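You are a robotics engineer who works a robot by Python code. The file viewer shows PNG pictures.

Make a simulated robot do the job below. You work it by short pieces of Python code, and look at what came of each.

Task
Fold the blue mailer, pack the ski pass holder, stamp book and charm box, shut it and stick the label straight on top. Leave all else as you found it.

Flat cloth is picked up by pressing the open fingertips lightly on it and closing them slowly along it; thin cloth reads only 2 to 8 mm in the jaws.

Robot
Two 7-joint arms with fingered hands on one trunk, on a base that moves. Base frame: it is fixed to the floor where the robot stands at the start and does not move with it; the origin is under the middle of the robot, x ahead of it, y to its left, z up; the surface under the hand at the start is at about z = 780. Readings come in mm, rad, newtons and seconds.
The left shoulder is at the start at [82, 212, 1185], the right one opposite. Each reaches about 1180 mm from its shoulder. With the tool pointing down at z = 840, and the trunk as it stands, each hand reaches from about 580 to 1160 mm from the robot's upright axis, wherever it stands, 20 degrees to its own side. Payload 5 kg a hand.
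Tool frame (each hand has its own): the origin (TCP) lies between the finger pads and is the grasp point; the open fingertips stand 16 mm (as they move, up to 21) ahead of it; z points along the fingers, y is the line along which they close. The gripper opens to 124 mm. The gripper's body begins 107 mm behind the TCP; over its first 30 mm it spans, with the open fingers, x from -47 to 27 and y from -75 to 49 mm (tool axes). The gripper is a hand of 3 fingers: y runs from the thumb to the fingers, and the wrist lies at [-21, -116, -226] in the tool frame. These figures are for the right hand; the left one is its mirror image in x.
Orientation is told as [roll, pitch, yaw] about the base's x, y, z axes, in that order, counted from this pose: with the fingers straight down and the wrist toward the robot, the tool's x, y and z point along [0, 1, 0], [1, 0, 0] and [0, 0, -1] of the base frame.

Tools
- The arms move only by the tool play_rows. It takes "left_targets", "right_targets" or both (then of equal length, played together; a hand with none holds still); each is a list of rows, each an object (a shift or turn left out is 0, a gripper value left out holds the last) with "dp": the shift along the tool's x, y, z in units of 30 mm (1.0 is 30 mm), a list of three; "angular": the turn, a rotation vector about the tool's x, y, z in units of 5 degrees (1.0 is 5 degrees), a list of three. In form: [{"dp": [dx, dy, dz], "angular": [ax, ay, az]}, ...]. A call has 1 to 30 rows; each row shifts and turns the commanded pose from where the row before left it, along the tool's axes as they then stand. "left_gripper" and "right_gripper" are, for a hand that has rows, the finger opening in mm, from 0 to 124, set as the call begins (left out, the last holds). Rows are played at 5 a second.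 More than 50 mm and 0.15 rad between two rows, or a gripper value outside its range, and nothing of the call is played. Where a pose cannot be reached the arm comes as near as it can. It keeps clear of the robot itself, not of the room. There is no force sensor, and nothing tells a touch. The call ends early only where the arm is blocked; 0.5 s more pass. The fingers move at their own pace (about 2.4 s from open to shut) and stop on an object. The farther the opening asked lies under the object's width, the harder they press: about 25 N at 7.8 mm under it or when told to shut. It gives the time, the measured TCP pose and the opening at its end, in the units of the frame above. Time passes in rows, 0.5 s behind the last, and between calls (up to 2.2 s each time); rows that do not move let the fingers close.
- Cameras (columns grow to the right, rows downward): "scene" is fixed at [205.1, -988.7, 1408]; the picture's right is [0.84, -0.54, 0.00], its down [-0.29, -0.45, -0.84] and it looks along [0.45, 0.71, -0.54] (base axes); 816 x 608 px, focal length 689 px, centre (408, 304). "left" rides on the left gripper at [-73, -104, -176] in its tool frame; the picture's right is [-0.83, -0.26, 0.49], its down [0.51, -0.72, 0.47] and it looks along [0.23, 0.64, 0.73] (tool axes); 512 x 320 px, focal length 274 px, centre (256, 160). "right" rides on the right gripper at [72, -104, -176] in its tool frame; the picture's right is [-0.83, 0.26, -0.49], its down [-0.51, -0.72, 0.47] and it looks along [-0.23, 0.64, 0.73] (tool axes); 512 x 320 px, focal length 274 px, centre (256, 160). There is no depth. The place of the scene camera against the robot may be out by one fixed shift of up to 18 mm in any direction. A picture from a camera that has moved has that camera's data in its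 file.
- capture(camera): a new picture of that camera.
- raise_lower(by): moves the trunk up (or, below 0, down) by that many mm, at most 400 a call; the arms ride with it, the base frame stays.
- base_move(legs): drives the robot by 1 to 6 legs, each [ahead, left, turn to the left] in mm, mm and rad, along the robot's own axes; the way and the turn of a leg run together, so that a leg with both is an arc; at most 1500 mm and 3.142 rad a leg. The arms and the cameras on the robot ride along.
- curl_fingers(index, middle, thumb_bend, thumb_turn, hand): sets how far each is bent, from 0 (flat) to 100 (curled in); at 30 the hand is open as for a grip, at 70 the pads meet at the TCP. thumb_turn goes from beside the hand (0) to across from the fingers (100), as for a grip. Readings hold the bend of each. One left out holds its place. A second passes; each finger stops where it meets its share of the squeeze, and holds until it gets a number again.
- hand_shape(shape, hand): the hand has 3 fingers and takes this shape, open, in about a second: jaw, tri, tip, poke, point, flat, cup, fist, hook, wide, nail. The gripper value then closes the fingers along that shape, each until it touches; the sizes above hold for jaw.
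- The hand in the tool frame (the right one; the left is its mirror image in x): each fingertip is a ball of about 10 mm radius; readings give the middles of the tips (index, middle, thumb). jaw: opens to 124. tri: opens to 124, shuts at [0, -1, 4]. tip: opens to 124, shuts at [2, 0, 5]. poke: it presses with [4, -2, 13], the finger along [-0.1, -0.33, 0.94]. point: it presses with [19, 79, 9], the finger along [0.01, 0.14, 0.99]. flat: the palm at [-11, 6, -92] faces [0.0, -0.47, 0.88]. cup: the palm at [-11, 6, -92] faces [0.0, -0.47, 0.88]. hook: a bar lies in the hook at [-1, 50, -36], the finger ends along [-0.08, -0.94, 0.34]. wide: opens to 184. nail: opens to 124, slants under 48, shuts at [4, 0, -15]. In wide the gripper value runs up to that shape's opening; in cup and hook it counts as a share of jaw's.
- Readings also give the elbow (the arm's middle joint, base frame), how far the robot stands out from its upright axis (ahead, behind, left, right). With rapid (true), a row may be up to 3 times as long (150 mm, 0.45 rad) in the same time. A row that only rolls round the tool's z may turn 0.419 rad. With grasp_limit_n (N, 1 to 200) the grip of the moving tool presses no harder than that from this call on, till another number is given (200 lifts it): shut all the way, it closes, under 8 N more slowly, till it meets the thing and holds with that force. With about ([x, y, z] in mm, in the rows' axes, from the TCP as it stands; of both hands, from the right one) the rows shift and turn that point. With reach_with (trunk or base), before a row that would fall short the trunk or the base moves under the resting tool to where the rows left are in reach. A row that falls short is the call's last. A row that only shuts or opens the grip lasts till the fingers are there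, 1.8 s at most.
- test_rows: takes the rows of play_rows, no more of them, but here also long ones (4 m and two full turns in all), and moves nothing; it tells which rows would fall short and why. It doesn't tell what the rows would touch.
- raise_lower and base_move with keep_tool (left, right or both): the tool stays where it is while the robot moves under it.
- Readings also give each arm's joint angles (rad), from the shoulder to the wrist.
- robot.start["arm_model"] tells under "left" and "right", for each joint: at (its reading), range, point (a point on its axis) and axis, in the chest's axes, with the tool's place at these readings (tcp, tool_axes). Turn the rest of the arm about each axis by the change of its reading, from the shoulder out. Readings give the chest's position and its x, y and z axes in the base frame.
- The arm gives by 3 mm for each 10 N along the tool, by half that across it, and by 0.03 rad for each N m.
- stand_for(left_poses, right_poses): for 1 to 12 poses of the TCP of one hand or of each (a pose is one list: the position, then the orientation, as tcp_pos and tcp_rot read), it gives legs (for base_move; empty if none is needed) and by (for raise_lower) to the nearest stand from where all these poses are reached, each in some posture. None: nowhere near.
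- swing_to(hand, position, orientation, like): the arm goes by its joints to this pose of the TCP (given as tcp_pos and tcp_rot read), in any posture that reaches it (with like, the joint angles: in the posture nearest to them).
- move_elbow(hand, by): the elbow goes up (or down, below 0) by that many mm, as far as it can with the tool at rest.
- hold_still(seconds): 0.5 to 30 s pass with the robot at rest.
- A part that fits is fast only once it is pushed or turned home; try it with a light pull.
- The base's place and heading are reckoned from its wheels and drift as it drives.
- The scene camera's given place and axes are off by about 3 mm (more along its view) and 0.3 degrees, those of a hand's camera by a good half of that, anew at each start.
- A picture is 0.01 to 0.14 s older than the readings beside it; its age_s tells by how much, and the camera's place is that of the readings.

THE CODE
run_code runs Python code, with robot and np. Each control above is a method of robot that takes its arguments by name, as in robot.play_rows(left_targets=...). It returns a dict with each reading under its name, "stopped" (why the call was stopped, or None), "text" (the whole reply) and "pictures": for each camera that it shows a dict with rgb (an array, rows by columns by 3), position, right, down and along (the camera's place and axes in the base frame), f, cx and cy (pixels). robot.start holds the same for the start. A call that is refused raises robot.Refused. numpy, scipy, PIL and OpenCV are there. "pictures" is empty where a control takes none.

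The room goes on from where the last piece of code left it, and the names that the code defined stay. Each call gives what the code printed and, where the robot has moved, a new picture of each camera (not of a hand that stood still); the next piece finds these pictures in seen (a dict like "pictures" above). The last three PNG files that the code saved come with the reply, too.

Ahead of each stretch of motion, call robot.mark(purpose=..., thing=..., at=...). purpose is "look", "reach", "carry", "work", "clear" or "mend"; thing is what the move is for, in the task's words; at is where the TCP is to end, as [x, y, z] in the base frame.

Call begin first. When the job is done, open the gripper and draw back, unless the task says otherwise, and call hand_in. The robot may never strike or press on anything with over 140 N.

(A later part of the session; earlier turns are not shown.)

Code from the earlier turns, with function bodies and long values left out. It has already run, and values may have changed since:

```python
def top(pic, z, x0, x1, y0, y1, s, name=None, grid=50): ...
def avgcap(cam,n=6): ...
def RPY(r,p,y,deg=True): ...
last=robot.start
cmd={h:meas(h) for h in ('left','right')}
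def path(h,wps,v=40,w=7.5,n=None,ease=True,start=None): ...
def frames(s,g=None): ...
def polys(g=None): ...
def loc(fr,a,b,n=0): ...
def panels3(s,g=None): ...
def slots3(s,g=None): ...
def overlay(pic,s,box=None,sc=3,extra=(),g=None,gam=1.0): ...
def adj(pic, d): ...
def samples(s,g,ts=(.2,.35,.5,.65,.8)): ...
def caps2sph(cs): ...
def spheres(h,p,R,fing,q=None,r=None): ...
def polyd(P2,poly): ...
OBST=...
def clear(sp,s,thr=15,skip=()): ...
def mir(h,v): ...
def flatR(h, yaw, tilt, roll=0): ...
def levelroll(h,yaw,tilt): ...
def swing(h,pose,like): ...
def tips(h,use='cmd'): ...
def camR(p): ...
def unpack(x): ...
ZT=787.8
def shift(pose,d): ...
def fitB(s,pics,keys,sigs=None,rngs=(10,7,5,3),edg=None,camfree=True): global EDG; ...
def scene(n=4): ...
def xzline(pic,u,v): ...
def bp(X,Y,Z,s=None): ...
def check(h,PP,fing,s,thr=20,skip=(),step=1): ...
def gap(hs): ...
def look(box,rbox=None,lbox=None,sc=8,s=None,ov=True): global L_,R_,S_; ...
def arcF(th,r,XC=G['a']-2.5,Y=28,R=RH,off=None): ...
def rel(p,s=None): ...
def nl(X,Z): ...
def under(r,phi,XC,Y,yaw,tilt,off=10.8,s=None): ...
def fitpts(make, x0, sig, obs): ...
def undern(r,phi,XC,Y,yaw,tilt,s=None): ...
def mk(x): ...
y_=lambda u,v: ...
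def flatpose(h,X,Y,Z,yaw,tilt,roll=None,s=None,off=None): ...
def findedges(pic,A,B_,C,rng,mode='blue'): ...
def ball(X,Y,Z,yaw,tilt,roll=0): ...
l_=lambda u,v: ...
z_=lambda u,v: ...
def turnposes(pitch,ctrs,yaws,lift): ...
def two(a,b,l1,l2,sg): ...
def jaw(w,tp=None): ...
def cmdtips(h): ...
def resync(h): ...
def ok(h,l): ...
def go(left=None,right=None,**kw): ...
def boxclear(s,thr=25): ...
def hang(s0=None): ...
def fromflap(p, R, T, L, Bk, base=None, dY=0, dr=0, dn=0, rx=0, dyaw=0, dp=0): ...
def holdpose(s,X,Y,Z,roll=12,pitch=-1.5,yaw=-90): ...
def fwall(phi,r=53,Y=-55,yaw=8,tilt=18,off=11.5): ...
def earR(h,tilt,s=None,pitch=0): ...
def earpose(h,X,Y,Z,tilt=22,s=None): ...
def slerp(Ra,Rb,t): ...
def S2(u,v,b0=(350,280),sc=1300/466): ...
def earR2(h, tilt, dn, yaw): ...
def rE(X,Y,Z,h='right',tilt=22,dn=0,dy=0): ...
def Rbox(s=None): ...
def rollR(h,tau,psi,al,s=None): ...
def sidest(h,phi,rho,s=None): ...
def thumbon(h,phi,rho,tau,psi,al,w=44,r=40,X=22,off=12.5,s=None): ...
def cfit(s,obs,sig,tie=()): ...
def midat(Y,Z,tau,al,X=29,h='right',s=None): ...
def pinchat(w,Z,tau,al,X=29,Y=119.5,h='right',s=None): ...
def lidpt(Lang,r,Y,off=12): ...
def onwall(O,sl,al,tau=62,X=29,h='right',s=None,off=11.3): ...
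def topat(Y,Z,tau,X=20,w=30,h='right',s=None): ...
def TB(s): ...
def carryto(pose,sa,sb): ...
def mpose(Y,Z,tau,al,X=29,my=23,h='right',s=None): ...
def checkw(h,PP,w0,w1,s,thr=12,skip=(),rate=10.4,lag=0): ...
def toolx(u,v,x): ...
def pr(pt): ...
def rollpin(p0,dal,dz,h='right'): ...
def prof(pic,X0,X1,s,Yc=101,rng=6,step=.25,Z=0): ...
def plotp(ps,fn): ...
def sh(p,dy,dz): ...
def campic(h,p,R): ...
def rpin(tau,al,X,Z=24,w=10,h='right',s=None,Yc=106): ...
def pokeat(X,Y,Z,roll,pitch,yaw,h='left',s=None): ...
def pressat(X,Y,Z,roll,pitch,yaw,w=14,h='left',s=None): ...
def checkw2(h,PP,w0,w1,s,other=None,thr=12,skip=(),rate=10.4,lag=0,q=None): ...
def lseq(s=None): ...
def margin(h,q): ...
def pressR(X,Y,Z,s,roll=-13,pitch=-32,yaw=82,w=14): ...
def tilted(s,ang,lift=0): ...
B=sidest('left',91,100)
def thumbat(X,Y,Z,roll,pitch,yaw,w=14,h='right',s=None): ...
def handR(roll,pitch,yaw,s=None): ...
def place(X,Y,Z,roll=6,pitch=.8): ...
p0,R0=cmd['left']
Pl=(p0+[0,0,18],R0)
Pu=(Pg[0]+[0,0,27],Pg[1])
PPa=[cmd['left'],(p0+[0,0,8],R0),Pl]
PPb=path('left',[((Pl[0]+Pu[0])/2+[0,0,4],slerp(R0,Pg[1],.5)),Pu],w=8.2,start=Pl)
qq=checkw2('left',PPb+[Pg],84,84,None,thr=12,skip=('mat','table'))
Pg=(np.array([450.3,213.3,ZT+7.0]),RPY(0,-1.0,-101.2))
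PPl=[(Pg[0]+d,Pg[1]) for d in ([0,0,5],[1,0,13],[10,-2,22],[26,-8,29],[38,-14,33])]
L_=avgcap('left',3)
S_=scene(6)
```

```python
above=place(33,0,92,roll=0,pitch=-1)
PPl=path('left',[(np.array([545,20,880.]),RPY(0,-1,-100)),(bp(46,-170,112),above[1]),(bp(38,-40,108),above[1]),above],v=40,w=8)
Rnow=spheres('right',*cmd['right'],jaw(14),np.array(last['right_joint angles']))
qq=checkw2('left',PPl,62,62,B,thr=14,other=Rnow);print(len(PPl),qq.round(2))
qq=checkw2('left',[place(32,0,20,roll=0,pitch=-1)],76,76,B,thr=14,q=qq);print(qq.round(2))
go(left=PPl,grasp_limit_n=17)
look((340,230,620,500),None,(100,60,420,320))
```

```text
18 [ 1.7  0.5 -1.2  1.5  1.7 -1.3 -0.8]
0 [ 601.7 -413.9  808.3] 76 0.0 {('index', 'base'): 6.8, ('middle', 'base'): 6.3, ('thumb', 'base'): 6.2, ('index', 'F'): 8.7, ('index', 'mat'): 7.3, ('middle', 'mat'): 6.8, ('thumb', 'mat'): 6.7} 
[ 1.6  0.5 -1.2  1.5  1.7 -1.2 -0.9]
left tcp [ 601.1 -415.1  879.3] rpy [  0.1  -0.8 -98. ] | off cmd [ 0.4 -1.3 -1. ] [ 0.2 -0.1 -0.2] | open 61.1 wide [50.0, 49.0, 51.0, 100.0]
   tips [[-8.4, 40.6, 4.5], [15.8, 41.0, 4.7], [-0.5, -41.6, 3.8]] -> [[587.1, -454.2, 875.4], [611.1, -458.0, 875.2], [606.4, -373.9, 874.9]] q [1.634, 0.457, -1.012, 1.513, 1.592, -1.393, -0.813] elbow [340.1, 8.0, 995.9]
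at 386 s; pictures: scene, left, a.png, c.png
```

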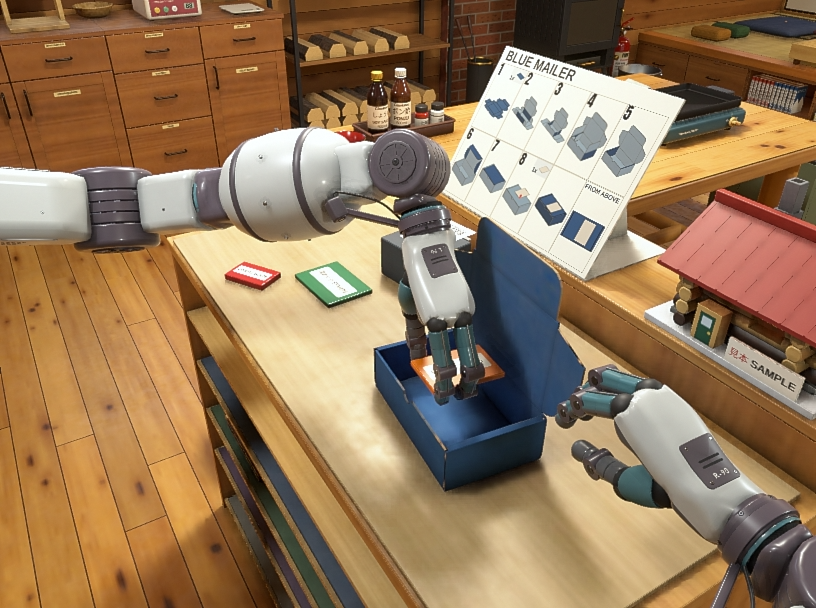

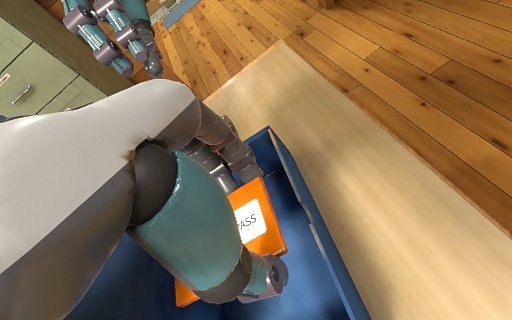

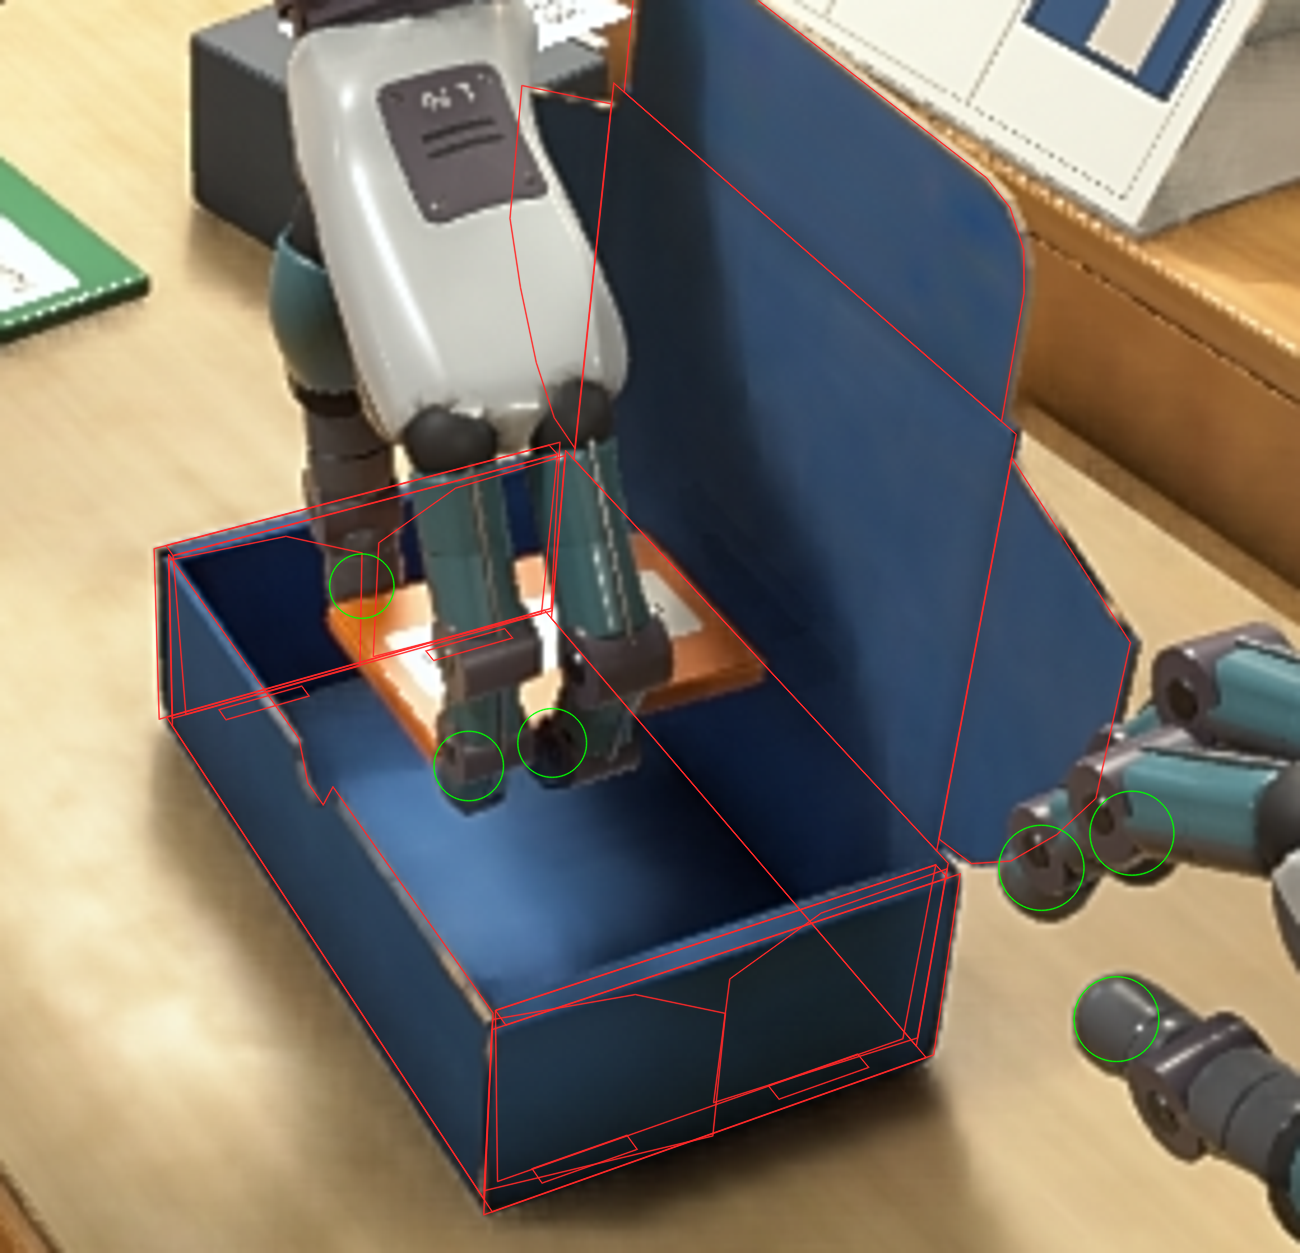

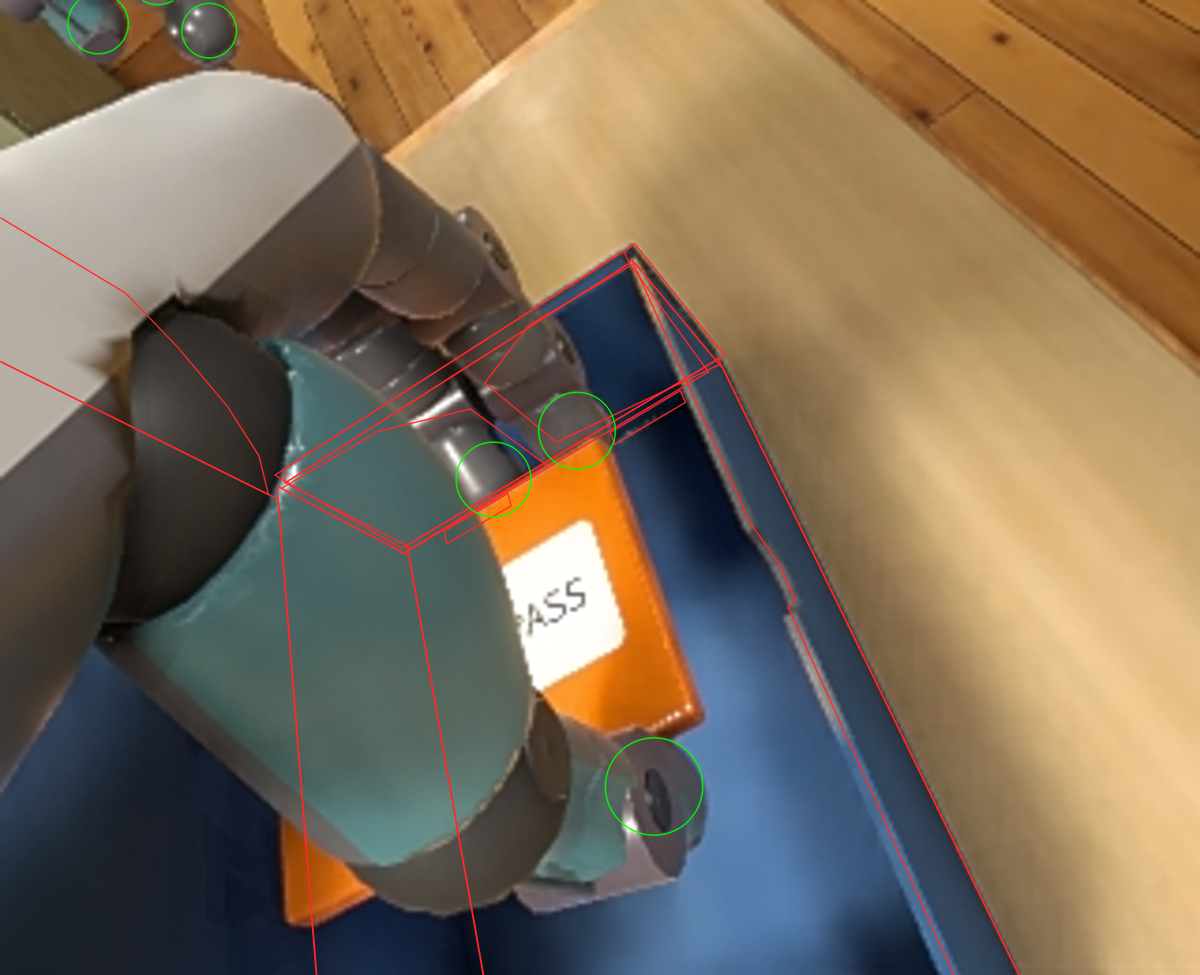

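```python
Pd=place(32,0,18.5,roll=0,pitch=-1)
go(left=path('left',[place(32,0,30,roll=0,pitch=-1)],n=3)+path('left',[Pd],n=2,start=place(32,0,30,roll=0,pitch=-1)))
robot.mark(purpose='clear',thing='ski pass holder',at=bp(32,0,100).tolist())
go(left=[Pd,Pd,(Pd[0]+[0,0,8],Pd[1]),(Pd[0]+[0,0,30],Pd[1])],lg=78,quiet=True)
hov=(np.array([657.5,-19,ZT+60]),RPY(0,-1,-88.1))
PPl=path('left',[place(32,-4,100,roll=0,pitch=-1),place(30,-120,110,roll=0,pitch=-1),(np.array([650,-90,885.]),hov[1]),hov],v=42)
robot.mark(purpose='reach',thing='stamp book',at=[657.5,-19,ZT+14])
qq=checkw2('left',PPl,78,134,B,thr=12,other=Rnow);print(len(PPl))
go(left=PPl,lg=134)
S_=scene();L_=avgcap('left',6);Lb1=L_
top(L_,796.5,590,730,-110,70,5.5,'a.png')
overlay(S_,B,(280,230,620,500),3.8,[]).save('b.png')
```

```text
left tcp [ 600.5 -413.6  807.9] rpy [  0.1  -0.9 -98. ] | off cmd [-1.2  0.3  1.1] [ 0.1 -0.1 -0.2] | open 61.1 wide [50.0, 49.0, 51.0, 100.0]
   tips [[-8.4, 40.6, 4.5], [15.8, 41.0, 4.7], [-0.5, -41.6, 3.8]] -> [[586.5, -452.7, 804.0], [610.5, -456.5, 803.9], [605.8, -372.4, 803.4]] q [1.552, 0.45, -1.028, 1.477, 1.543, -1.333, -0.887] elbow [324.2, 3.8, 963.9]
12
left tcp [659.  -16.9 845.9] rpy [ -0.2  -1.1 -88. ] | off cmd [ 1.5  2.1 -1.9] [-0.2  0.2  0.1] | open 130.3 wide [28.0, 28.0, 38.0, 97.0]
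   tips [[-9.6, 74.5, 2.6], [15.8, 77.2, 1.7], [-0.4, -76.9, -0.2]] -> [[652.0, -91.7, 844.8], [677.5, -93.5, 845.7], [655.9, 59.9, 844.6]] q [1.564, 0.841, -0.853, 1.204, 1.778, -1.525, -1.3] elbow [236.3, 161.5, 1026.0]
at 393 s; pictures: scene, left, a.png, b.png
```

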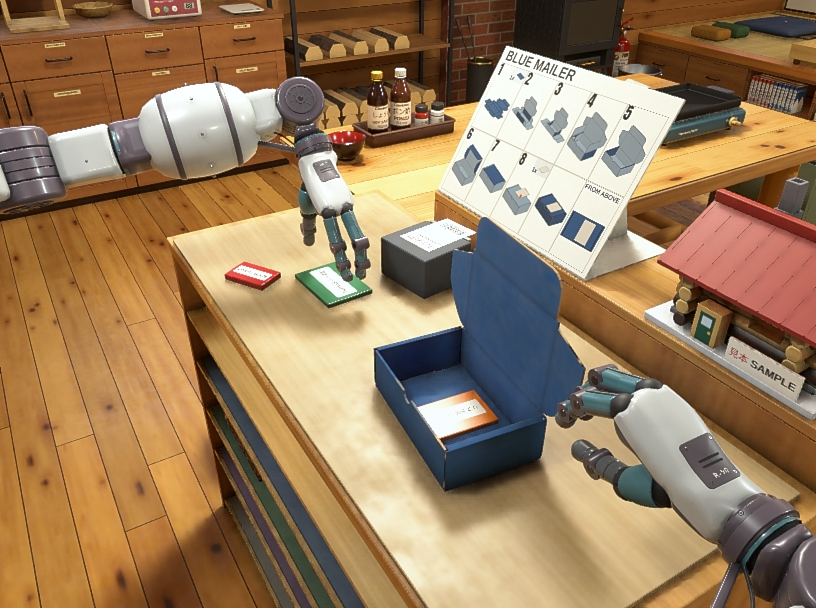

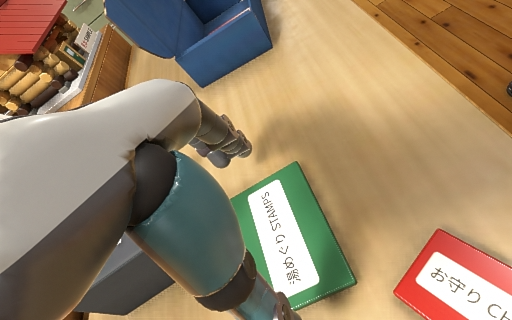

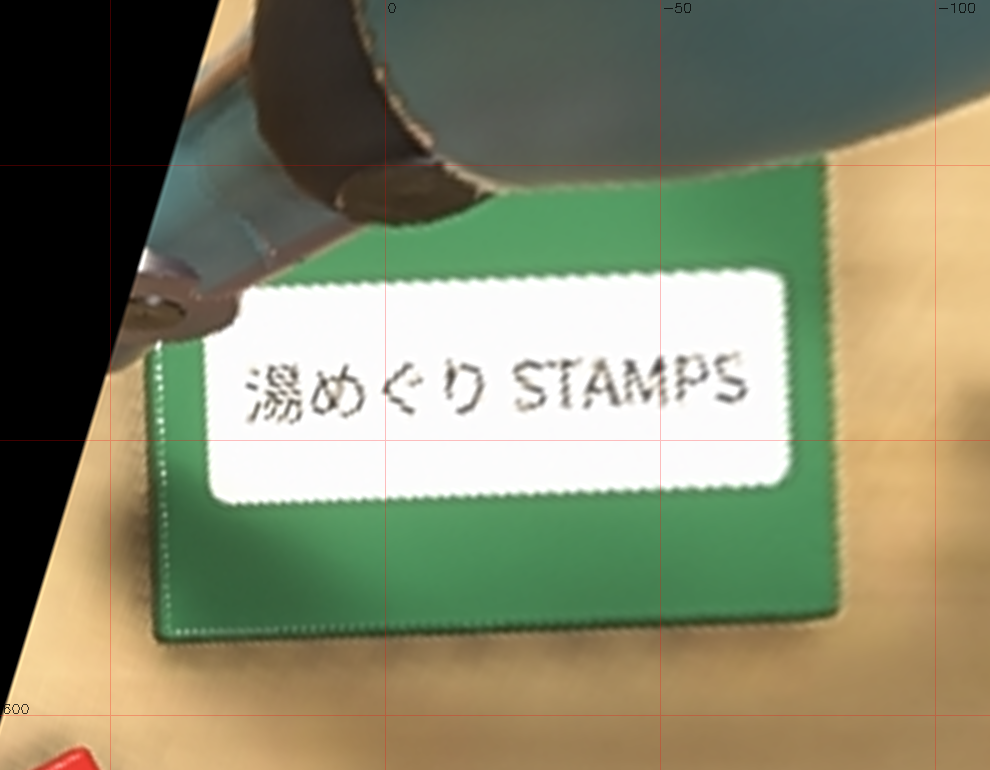

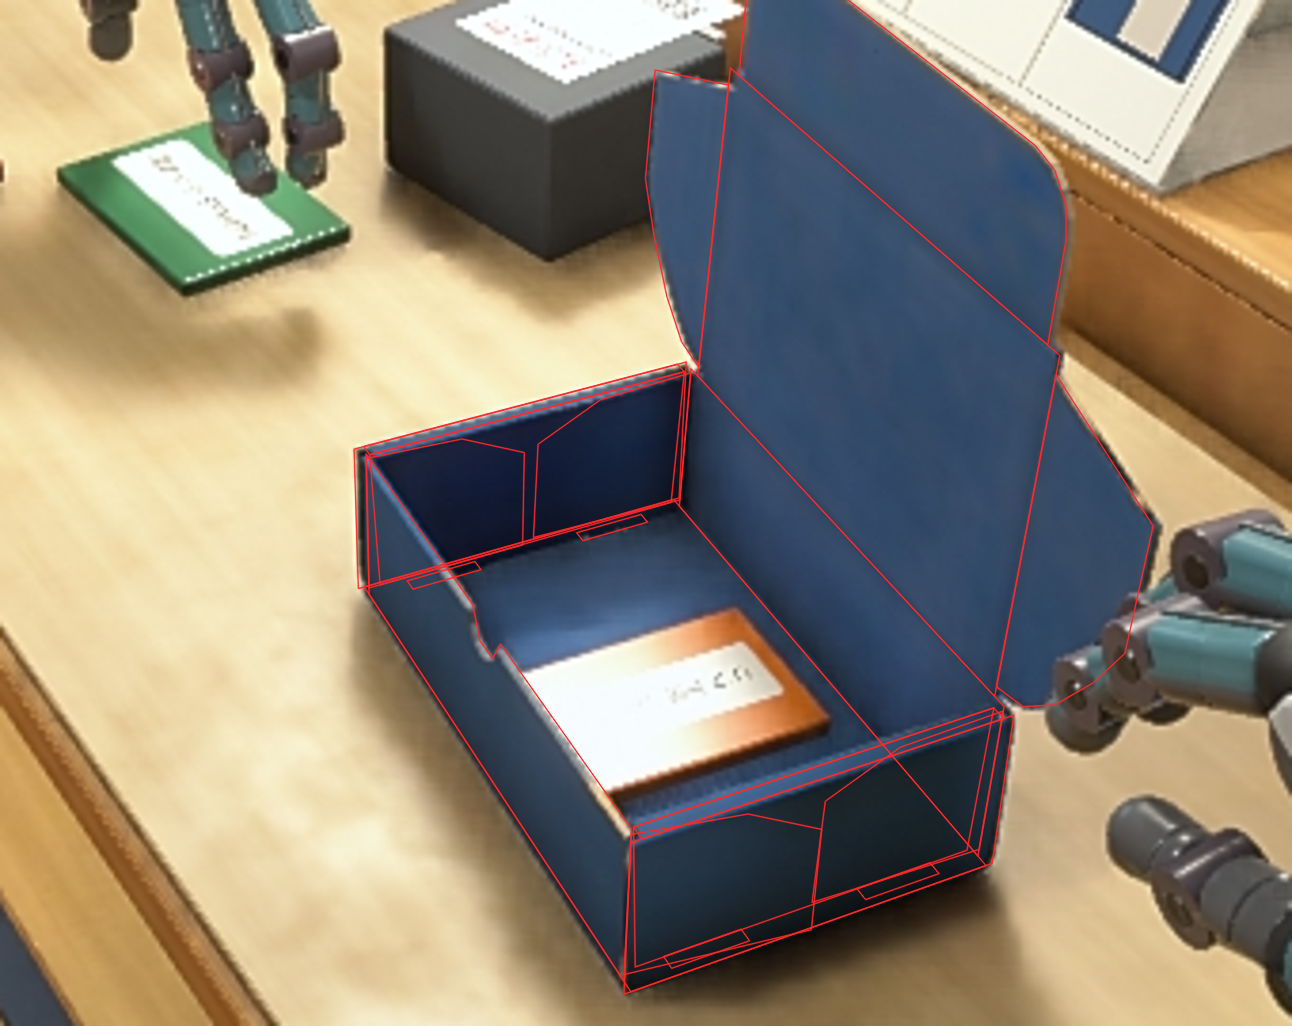

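```python
Pg=(np.array([657.5,-20.8,ZT+12.6]),RPY(0,-1.0,-88.2))
Pu=(Pg[0]+[0,0,14],Pg[1])
go(left=path('left',[Pu],n=2)+path('left',[Pg],n=2,start=Pu))
print([(t-[0,0,ZT]).round(1) for t in tips('left','meas')])
go(left=[Pg]*4,lg=105,grasp_limit_n=14)
print([(t-[0,0,ZT]).round(1) for t in tips('left','meas')])
L_=avgcap('left',3);overlay(L_,None,(150,100,400,320),4,[]).save('b.png')
S_=scene(6);overlay(S_,None,(280,225,390,320),10,[],gam=.9).save('a.png')
```

```text
left tcp [656.5 -23.2 801. ] rpy [ -0.2  -1.  -87.9] | off cmd [-1.  -2.4  0.6] [-0.   0.2  0.2] | open 130.3 wide [28.0, 28.0, 38.0, 97.0]
   tips [[-9.6, 74.5, 2.6], [15.8, 77.2, 1.7], [-0.4, -76.9, -0.2]] -> [[649.6, -98.0, 799.8], [675.0, -99.8, 800.6], [653.3, 53.6, 799.8]] q [1.511, 0.822, -0.852, 1.187, 1.756, -1.484, -1.337] elbow [233.7, 156.8, 1010.6]
[array([649.6, -98. ,  12. ]), array([675. , -99.8,  12.8]), array([653.3,  53.6,  12. ])]
left tcp [656.  -24.3 802.8] rpy [  0.1  -0.7 -87.9] | off cmd [-1.5 -3.5  2.4] [ 0.3 -0.1  0.3] | open 115.6 wide [35.0, 34.0, 22.0, 98.0]
   tips [[-9.1, 65.3, 4.7], [14.5, 65.2, 5.3], [-0.1, -74.5, 2.4]] -> [[649.3, -89.9, 798.9], [672.9, -89.0, 798.3], [653.2, 50.1, 799.5]] q [1.517, 0.822, -0.853, 1.19, 1.751, -1.484, -1.332] elbow [234.0, 160.1, 1010.1]
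[array([649.3, -89.9,  11.1]), array([672.9, -89. ,  10.5]), array([653.2,  50.1,  11.7])]
at 395 s; pictures: scene, left, b.png, a.png
```

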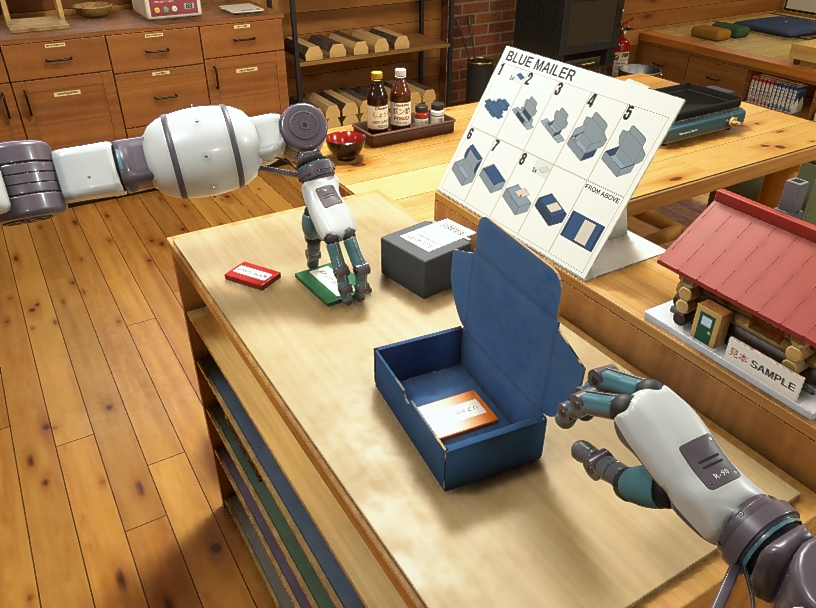

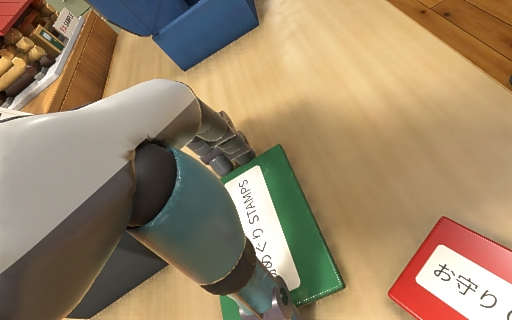

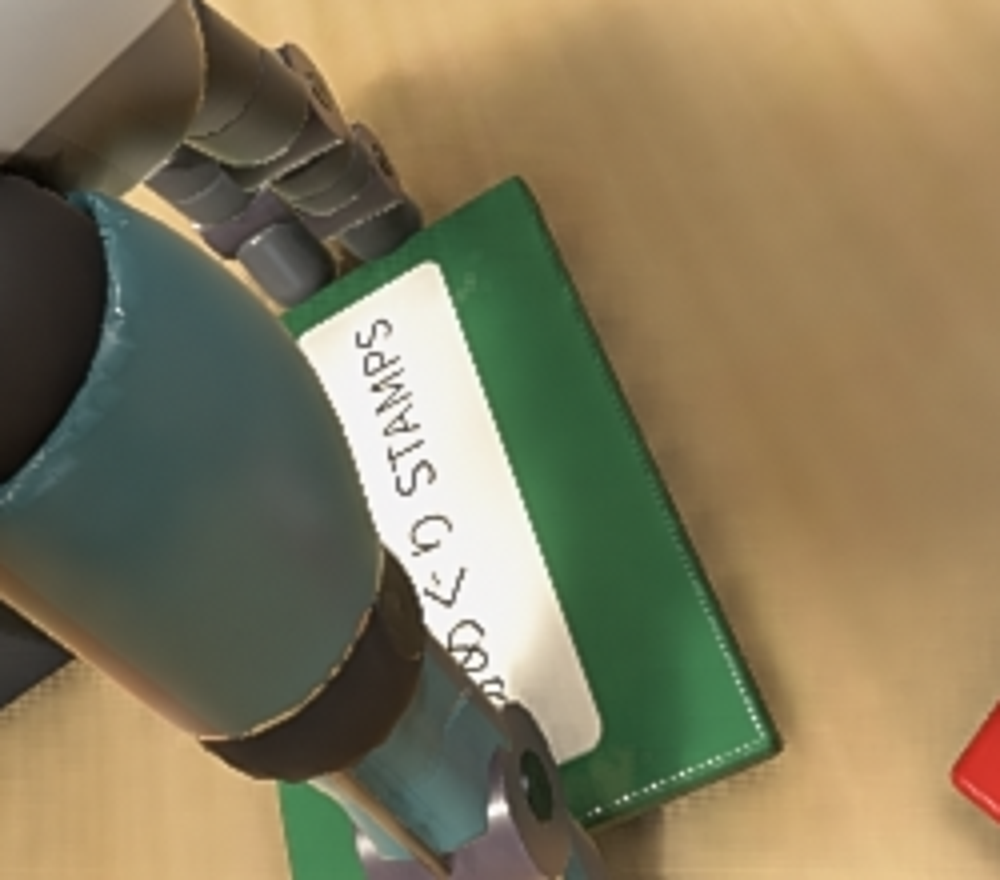

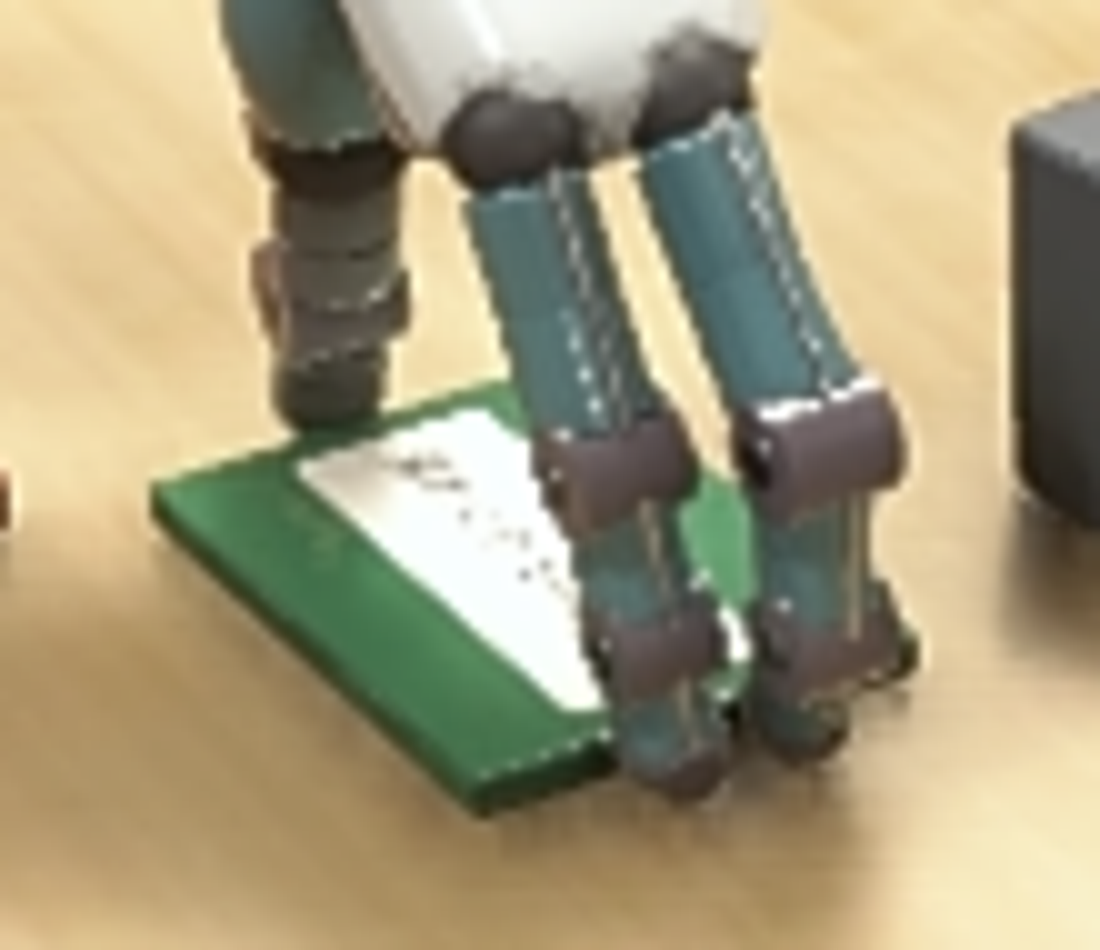

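```python
Pg2=(Pg[0]+[0,-1.5,1.8],Pg[1])
go(left=[Pg2]*3)
print([(t-[0,0,ZT]).round(1) for t in tips('left','meas')])
```

```text
left tcp [655.8 -24.1 803.1] rpy [ -0.1  -0.5 -88.1] | off cmd [-1.7 -1.8  0.9] [0.5 0.1 0.1] | open 115.6 wide [34.0, 34.0, 23.0, 98.0]
   tips [[-8.4, 64.6, 5.2], [14.5, 65.2, 5.3], [-0.4, -73.1, 2.2]] -> [[649.6, -89.0, 798.4], [672.5, -88.8, 798.3], [652.9, 48.9, 800.3]] q [1.517, 0.824, -0.855, 1.194, 1.749, -1.484, -1.328] elbow [236.3, 157.9, 1011.4]
[array([649.6, -89. ,  10.6]), array([672.5, -88.8,  10.5]), array([652.9,  48.9,  12.5])]
at 396 s; pictures: scene
```

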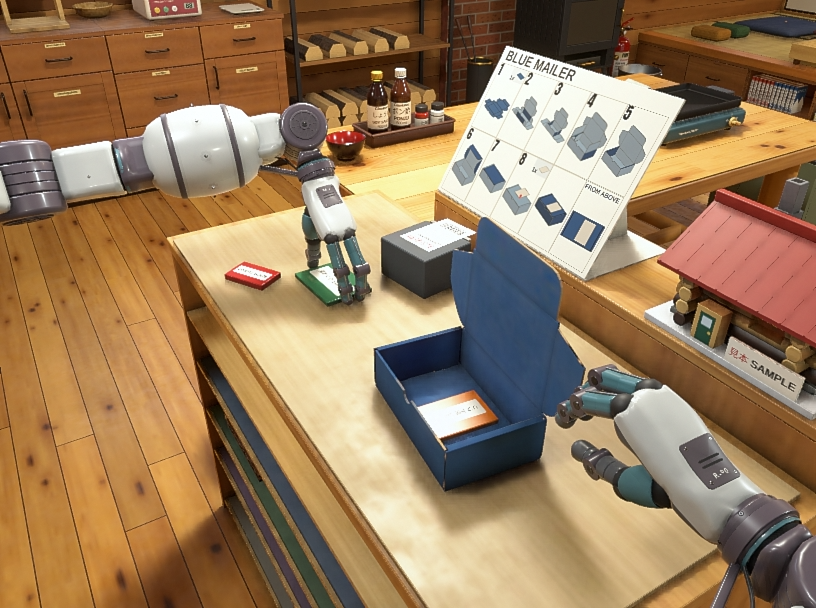

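```python
Pg3=(np.array([657.5,-20.5,ZT+12.9]),RPY(0,-1.9,-88.2))
go(left=[Pg2,Pg3,Pg3],lg=126,quiet=True)
print([(t-[0,0,ZT]).round(1) for t in tips('left','meas')])
go(left=[Pg3]*3,lg=105,grasp_limit_n=14)
print([(t-[0,0,ZT]).round(1) for t in tips('left','meas')])
```

```text
[array([649. , -91.8,  11.7]), array([674.2, -93.6,  11.4]), array([652.9,  55. ,   9. ])]
left tcp [655.3 -19.6 801.7] rpy [  0.1  -1.8 -87.9] | off cmd [-2.2  0.9  1. ] [ 0.1 -0.1  0.3] | open 121.6 wide [33.0, 32.0, 33.0, 98.0]
   tips [[-7.4, 66.4, 4.7], [16.2, 68.7, 4.5], [1.2, -71.8, 2.6]] -> [[650.3, -86.3, 799.1], [674.0, -87.8, 799.3], [653.9, 52.1, 796.9]] q [1.506, 0.826, -0.843, 1.183, 1.766, -1.482, -1.346] elbow [234.2, 157.3, 1007.9]
[array([650.3, -86.3,  11.3]), array([674. , -87.8,  11.5]), array([653.9,  52.1,   9.1])]
at 399 s; pictures: scene, left
```

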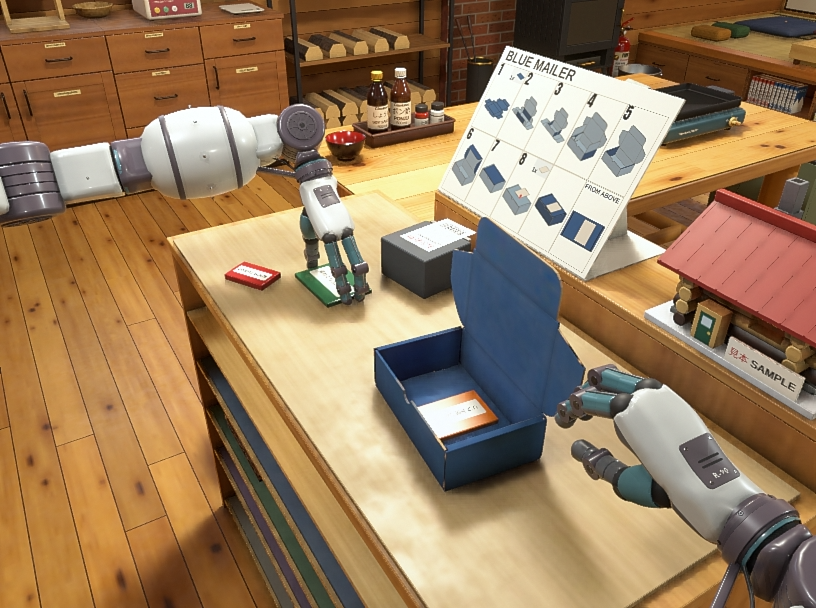

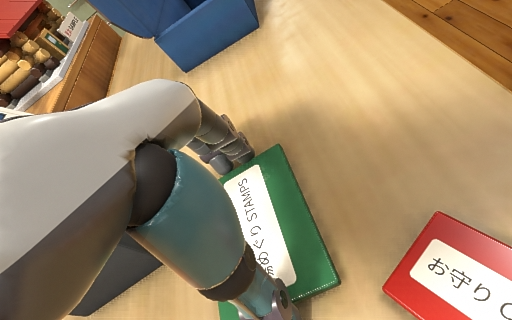

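```python
Pg4=(np.array([657.5,-20.5,ZT+12.0]),RPY(0,-1.1,-88.2))
go(left=[Pg4]*4)
print([(t-[0,0,ZT]).round(1) for t in tips('left','meas')])
```

```text
left tcp [656.7 -21.  802.1] rpy [  0.1  -1.7 -87.9] | off cmd [-0.8 -0.5  2.3] [-0.6 -0.1  0.3] | open 121.1 wide [33.0, 32.0, 33.0, 97.0]
   tips [[-8.7, 67.1, 5.1], [15.2, 68.5, 4.6], [0.0, -71.6, 1.8]] -> [[650.4, -88.5, 798.9], [674.4, -89.0, 799.5], [654.1, 50.5, 798.2]] q [1.508, 0.824, -0.845, 1.183, 1.763, -1.484, -1.344] elbow [235.5, 155.2, 1008.0]
[array([650.4, -88.5,  11.1]), array([674.4, -89. ,  11.7]), array([654.1,  50.5,  10.4])]
at 400 s; pictures: scene
```

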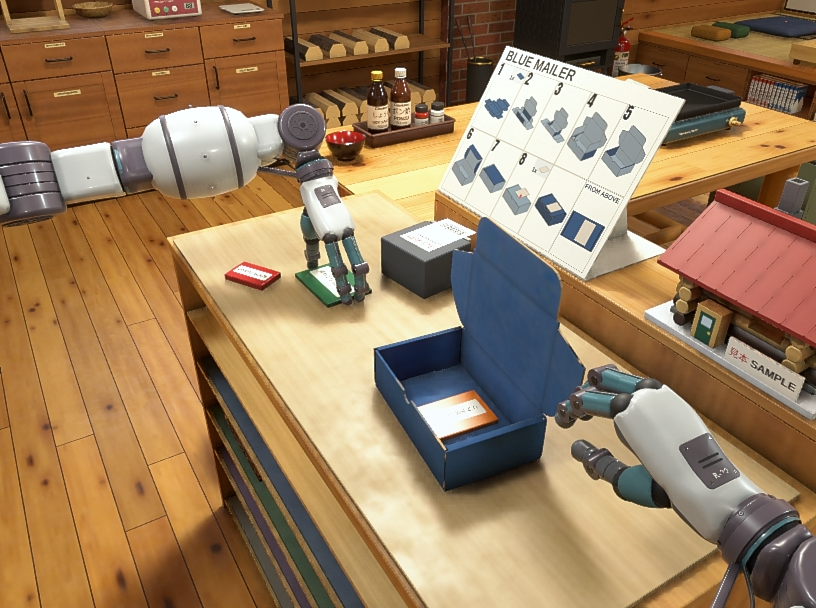

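```python
robot.mark(purpose='carry',thing='stamp book',at=bp(0,0,26).tolist())
Rg=RPY(0,-1.7,-88.2)
PPl=[(Pg4[0]+[0,0,z],Rg) for z in (3,8,15,24,30)]
go(left=PPl)
L_=avgcap('left',3);overlay(L_,None,(150,100,400,320),4,[]).save('b.png')
S_=scene(6);overlay(S_,None,(280,215,390,320),10,[],gam=.9).save('a.png')
```

```text
left tcp [656.3 -21.8 829.2] rpy [  0.1  -1.7 -87.9] | off cmd [-1.2 -1.3 -0.6] [ 0.  -0.1  0.3] | open 121.4 wide [33.0, 32.0, 33.0, 97.0]
   tips [[-8.7, 67.1, 5.1], [15.2, 68.5, 4.6], [0.0, -71.6, 1.8]] -> [[650.0, -89.3, 826.0], [674.0, -89.8, 826.6], [653.7, 49.7, 825.3]] q [1.531, 0.833, -0.831, 1.208, 1.765, -1.511, -1.311] elbow [235.1, 160.2, 1016.0]
at 401 s; pictures: scene, left, b.png, a.png
```

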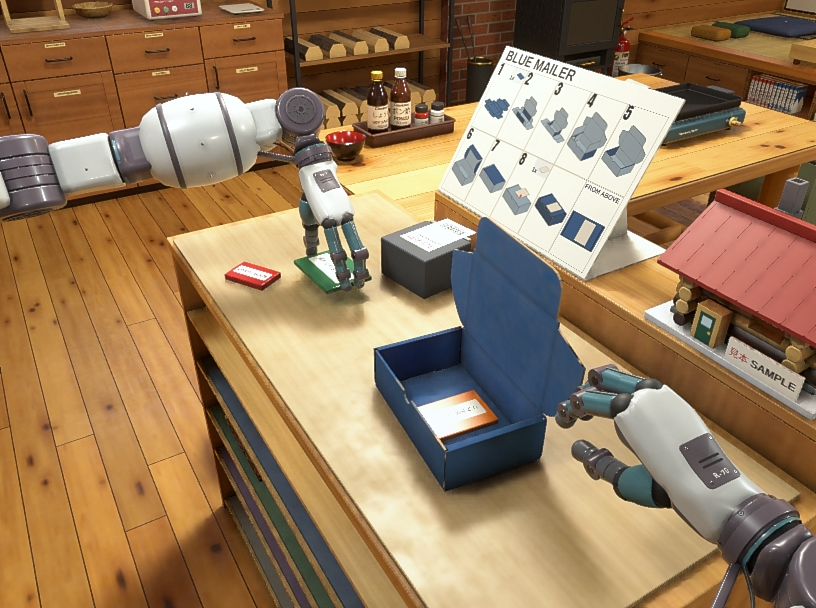

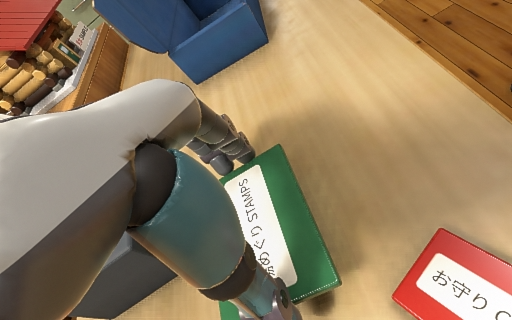

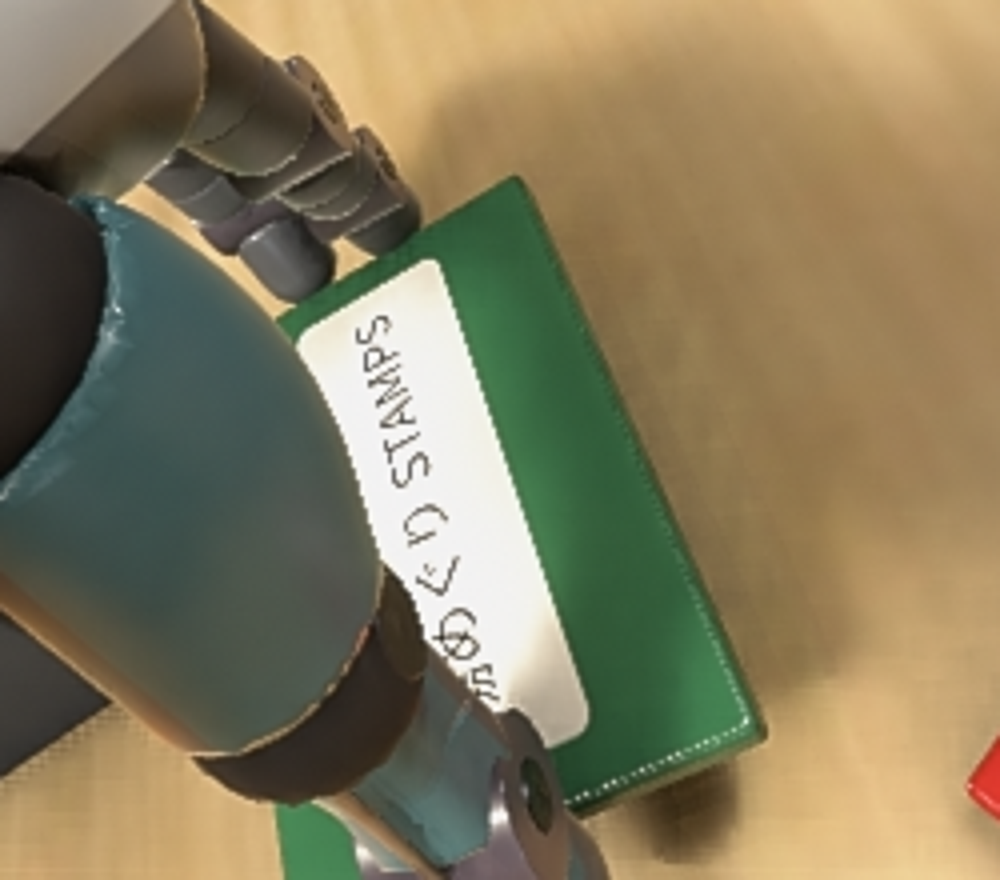

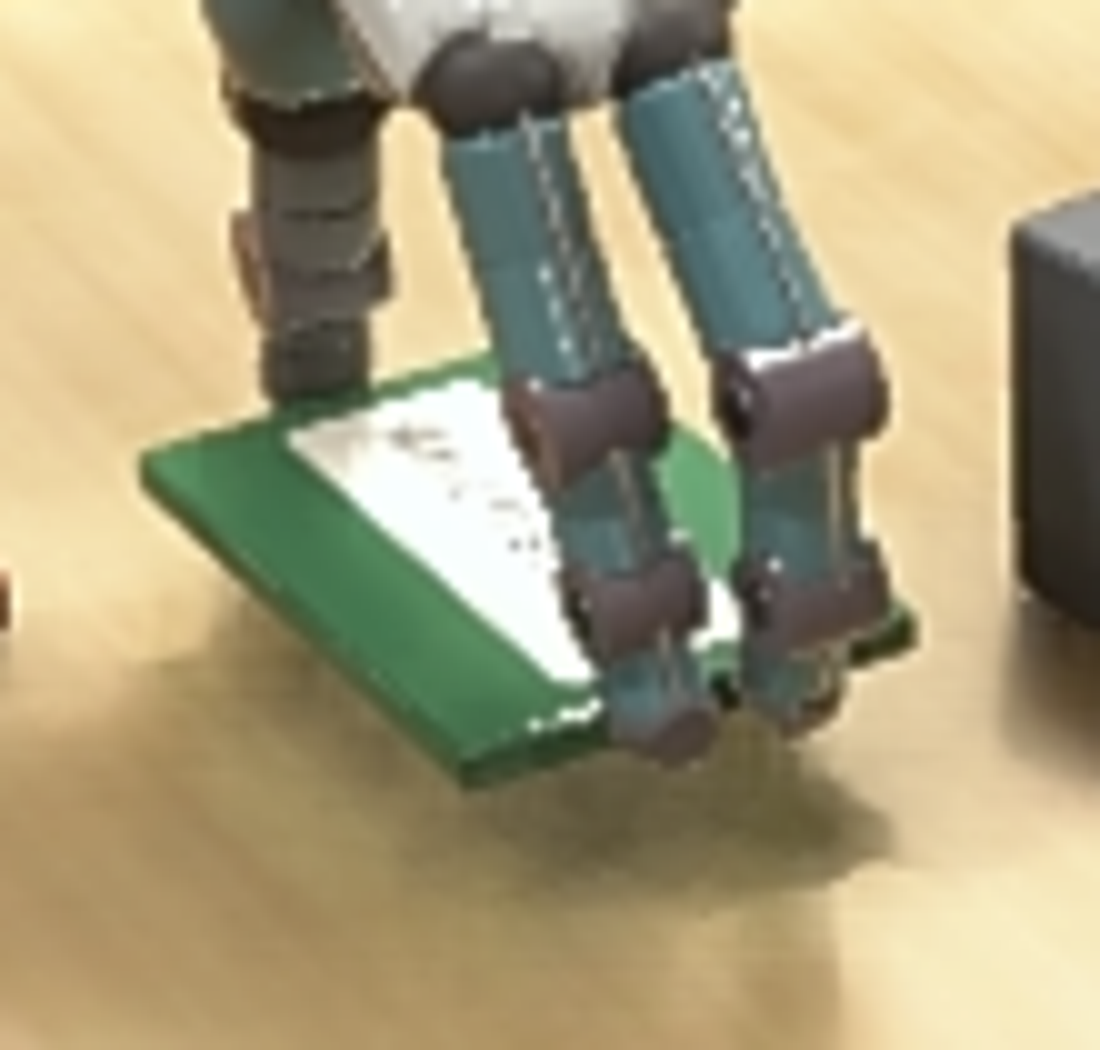

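```python
OBST.pop('book',None)
pl=lambda X,Y,Z:place(X,Y,Z,roll=4,pitch=-1.7)
PPl=path('left',[(np.array([645,-70,880.]),RPY(1,-1.7,-90)),pl(8,-190,112),pl(4,-40,106),pl(2,-3,88),pl(2,-3,42)],v=36)
PPl+=path('left',[pl(2,-3,27)],n=2,start=PPl[-1])
qq=checkw2('left',PPl,122,122,B,thr=9,other=Rnow);print(len(PPl))
go(left=PPl)
look((340,170,620,500),None,(100,60,420,320))
```

```text
17
left tcp [ 630.3 -413.9  814.4] rpy [  3.8  -1.7 -97.6] | off cmd [-1.6  1.1 -0.9] [0.1 0.2 0.1] | open 120.6 wide [33.0, 32.0, 30.0, 97.0]
   tips [[-8.7, 67.1, 5.1], [15.6, 67.7, 5.8], [-0.5, -73.6, 1.4]] -> [[613.1, -479.4, 810.7], [637.1, -483.2, 811.6], [639.7, -341.0, 810.8]] q [1.576, 0.44, -1.028, 1.433, 1.534, -1.29, -0.939] elbow [327.3, 1.5, 972.1]
at 405 s; pictures: scene, left, a.png, c.png
```

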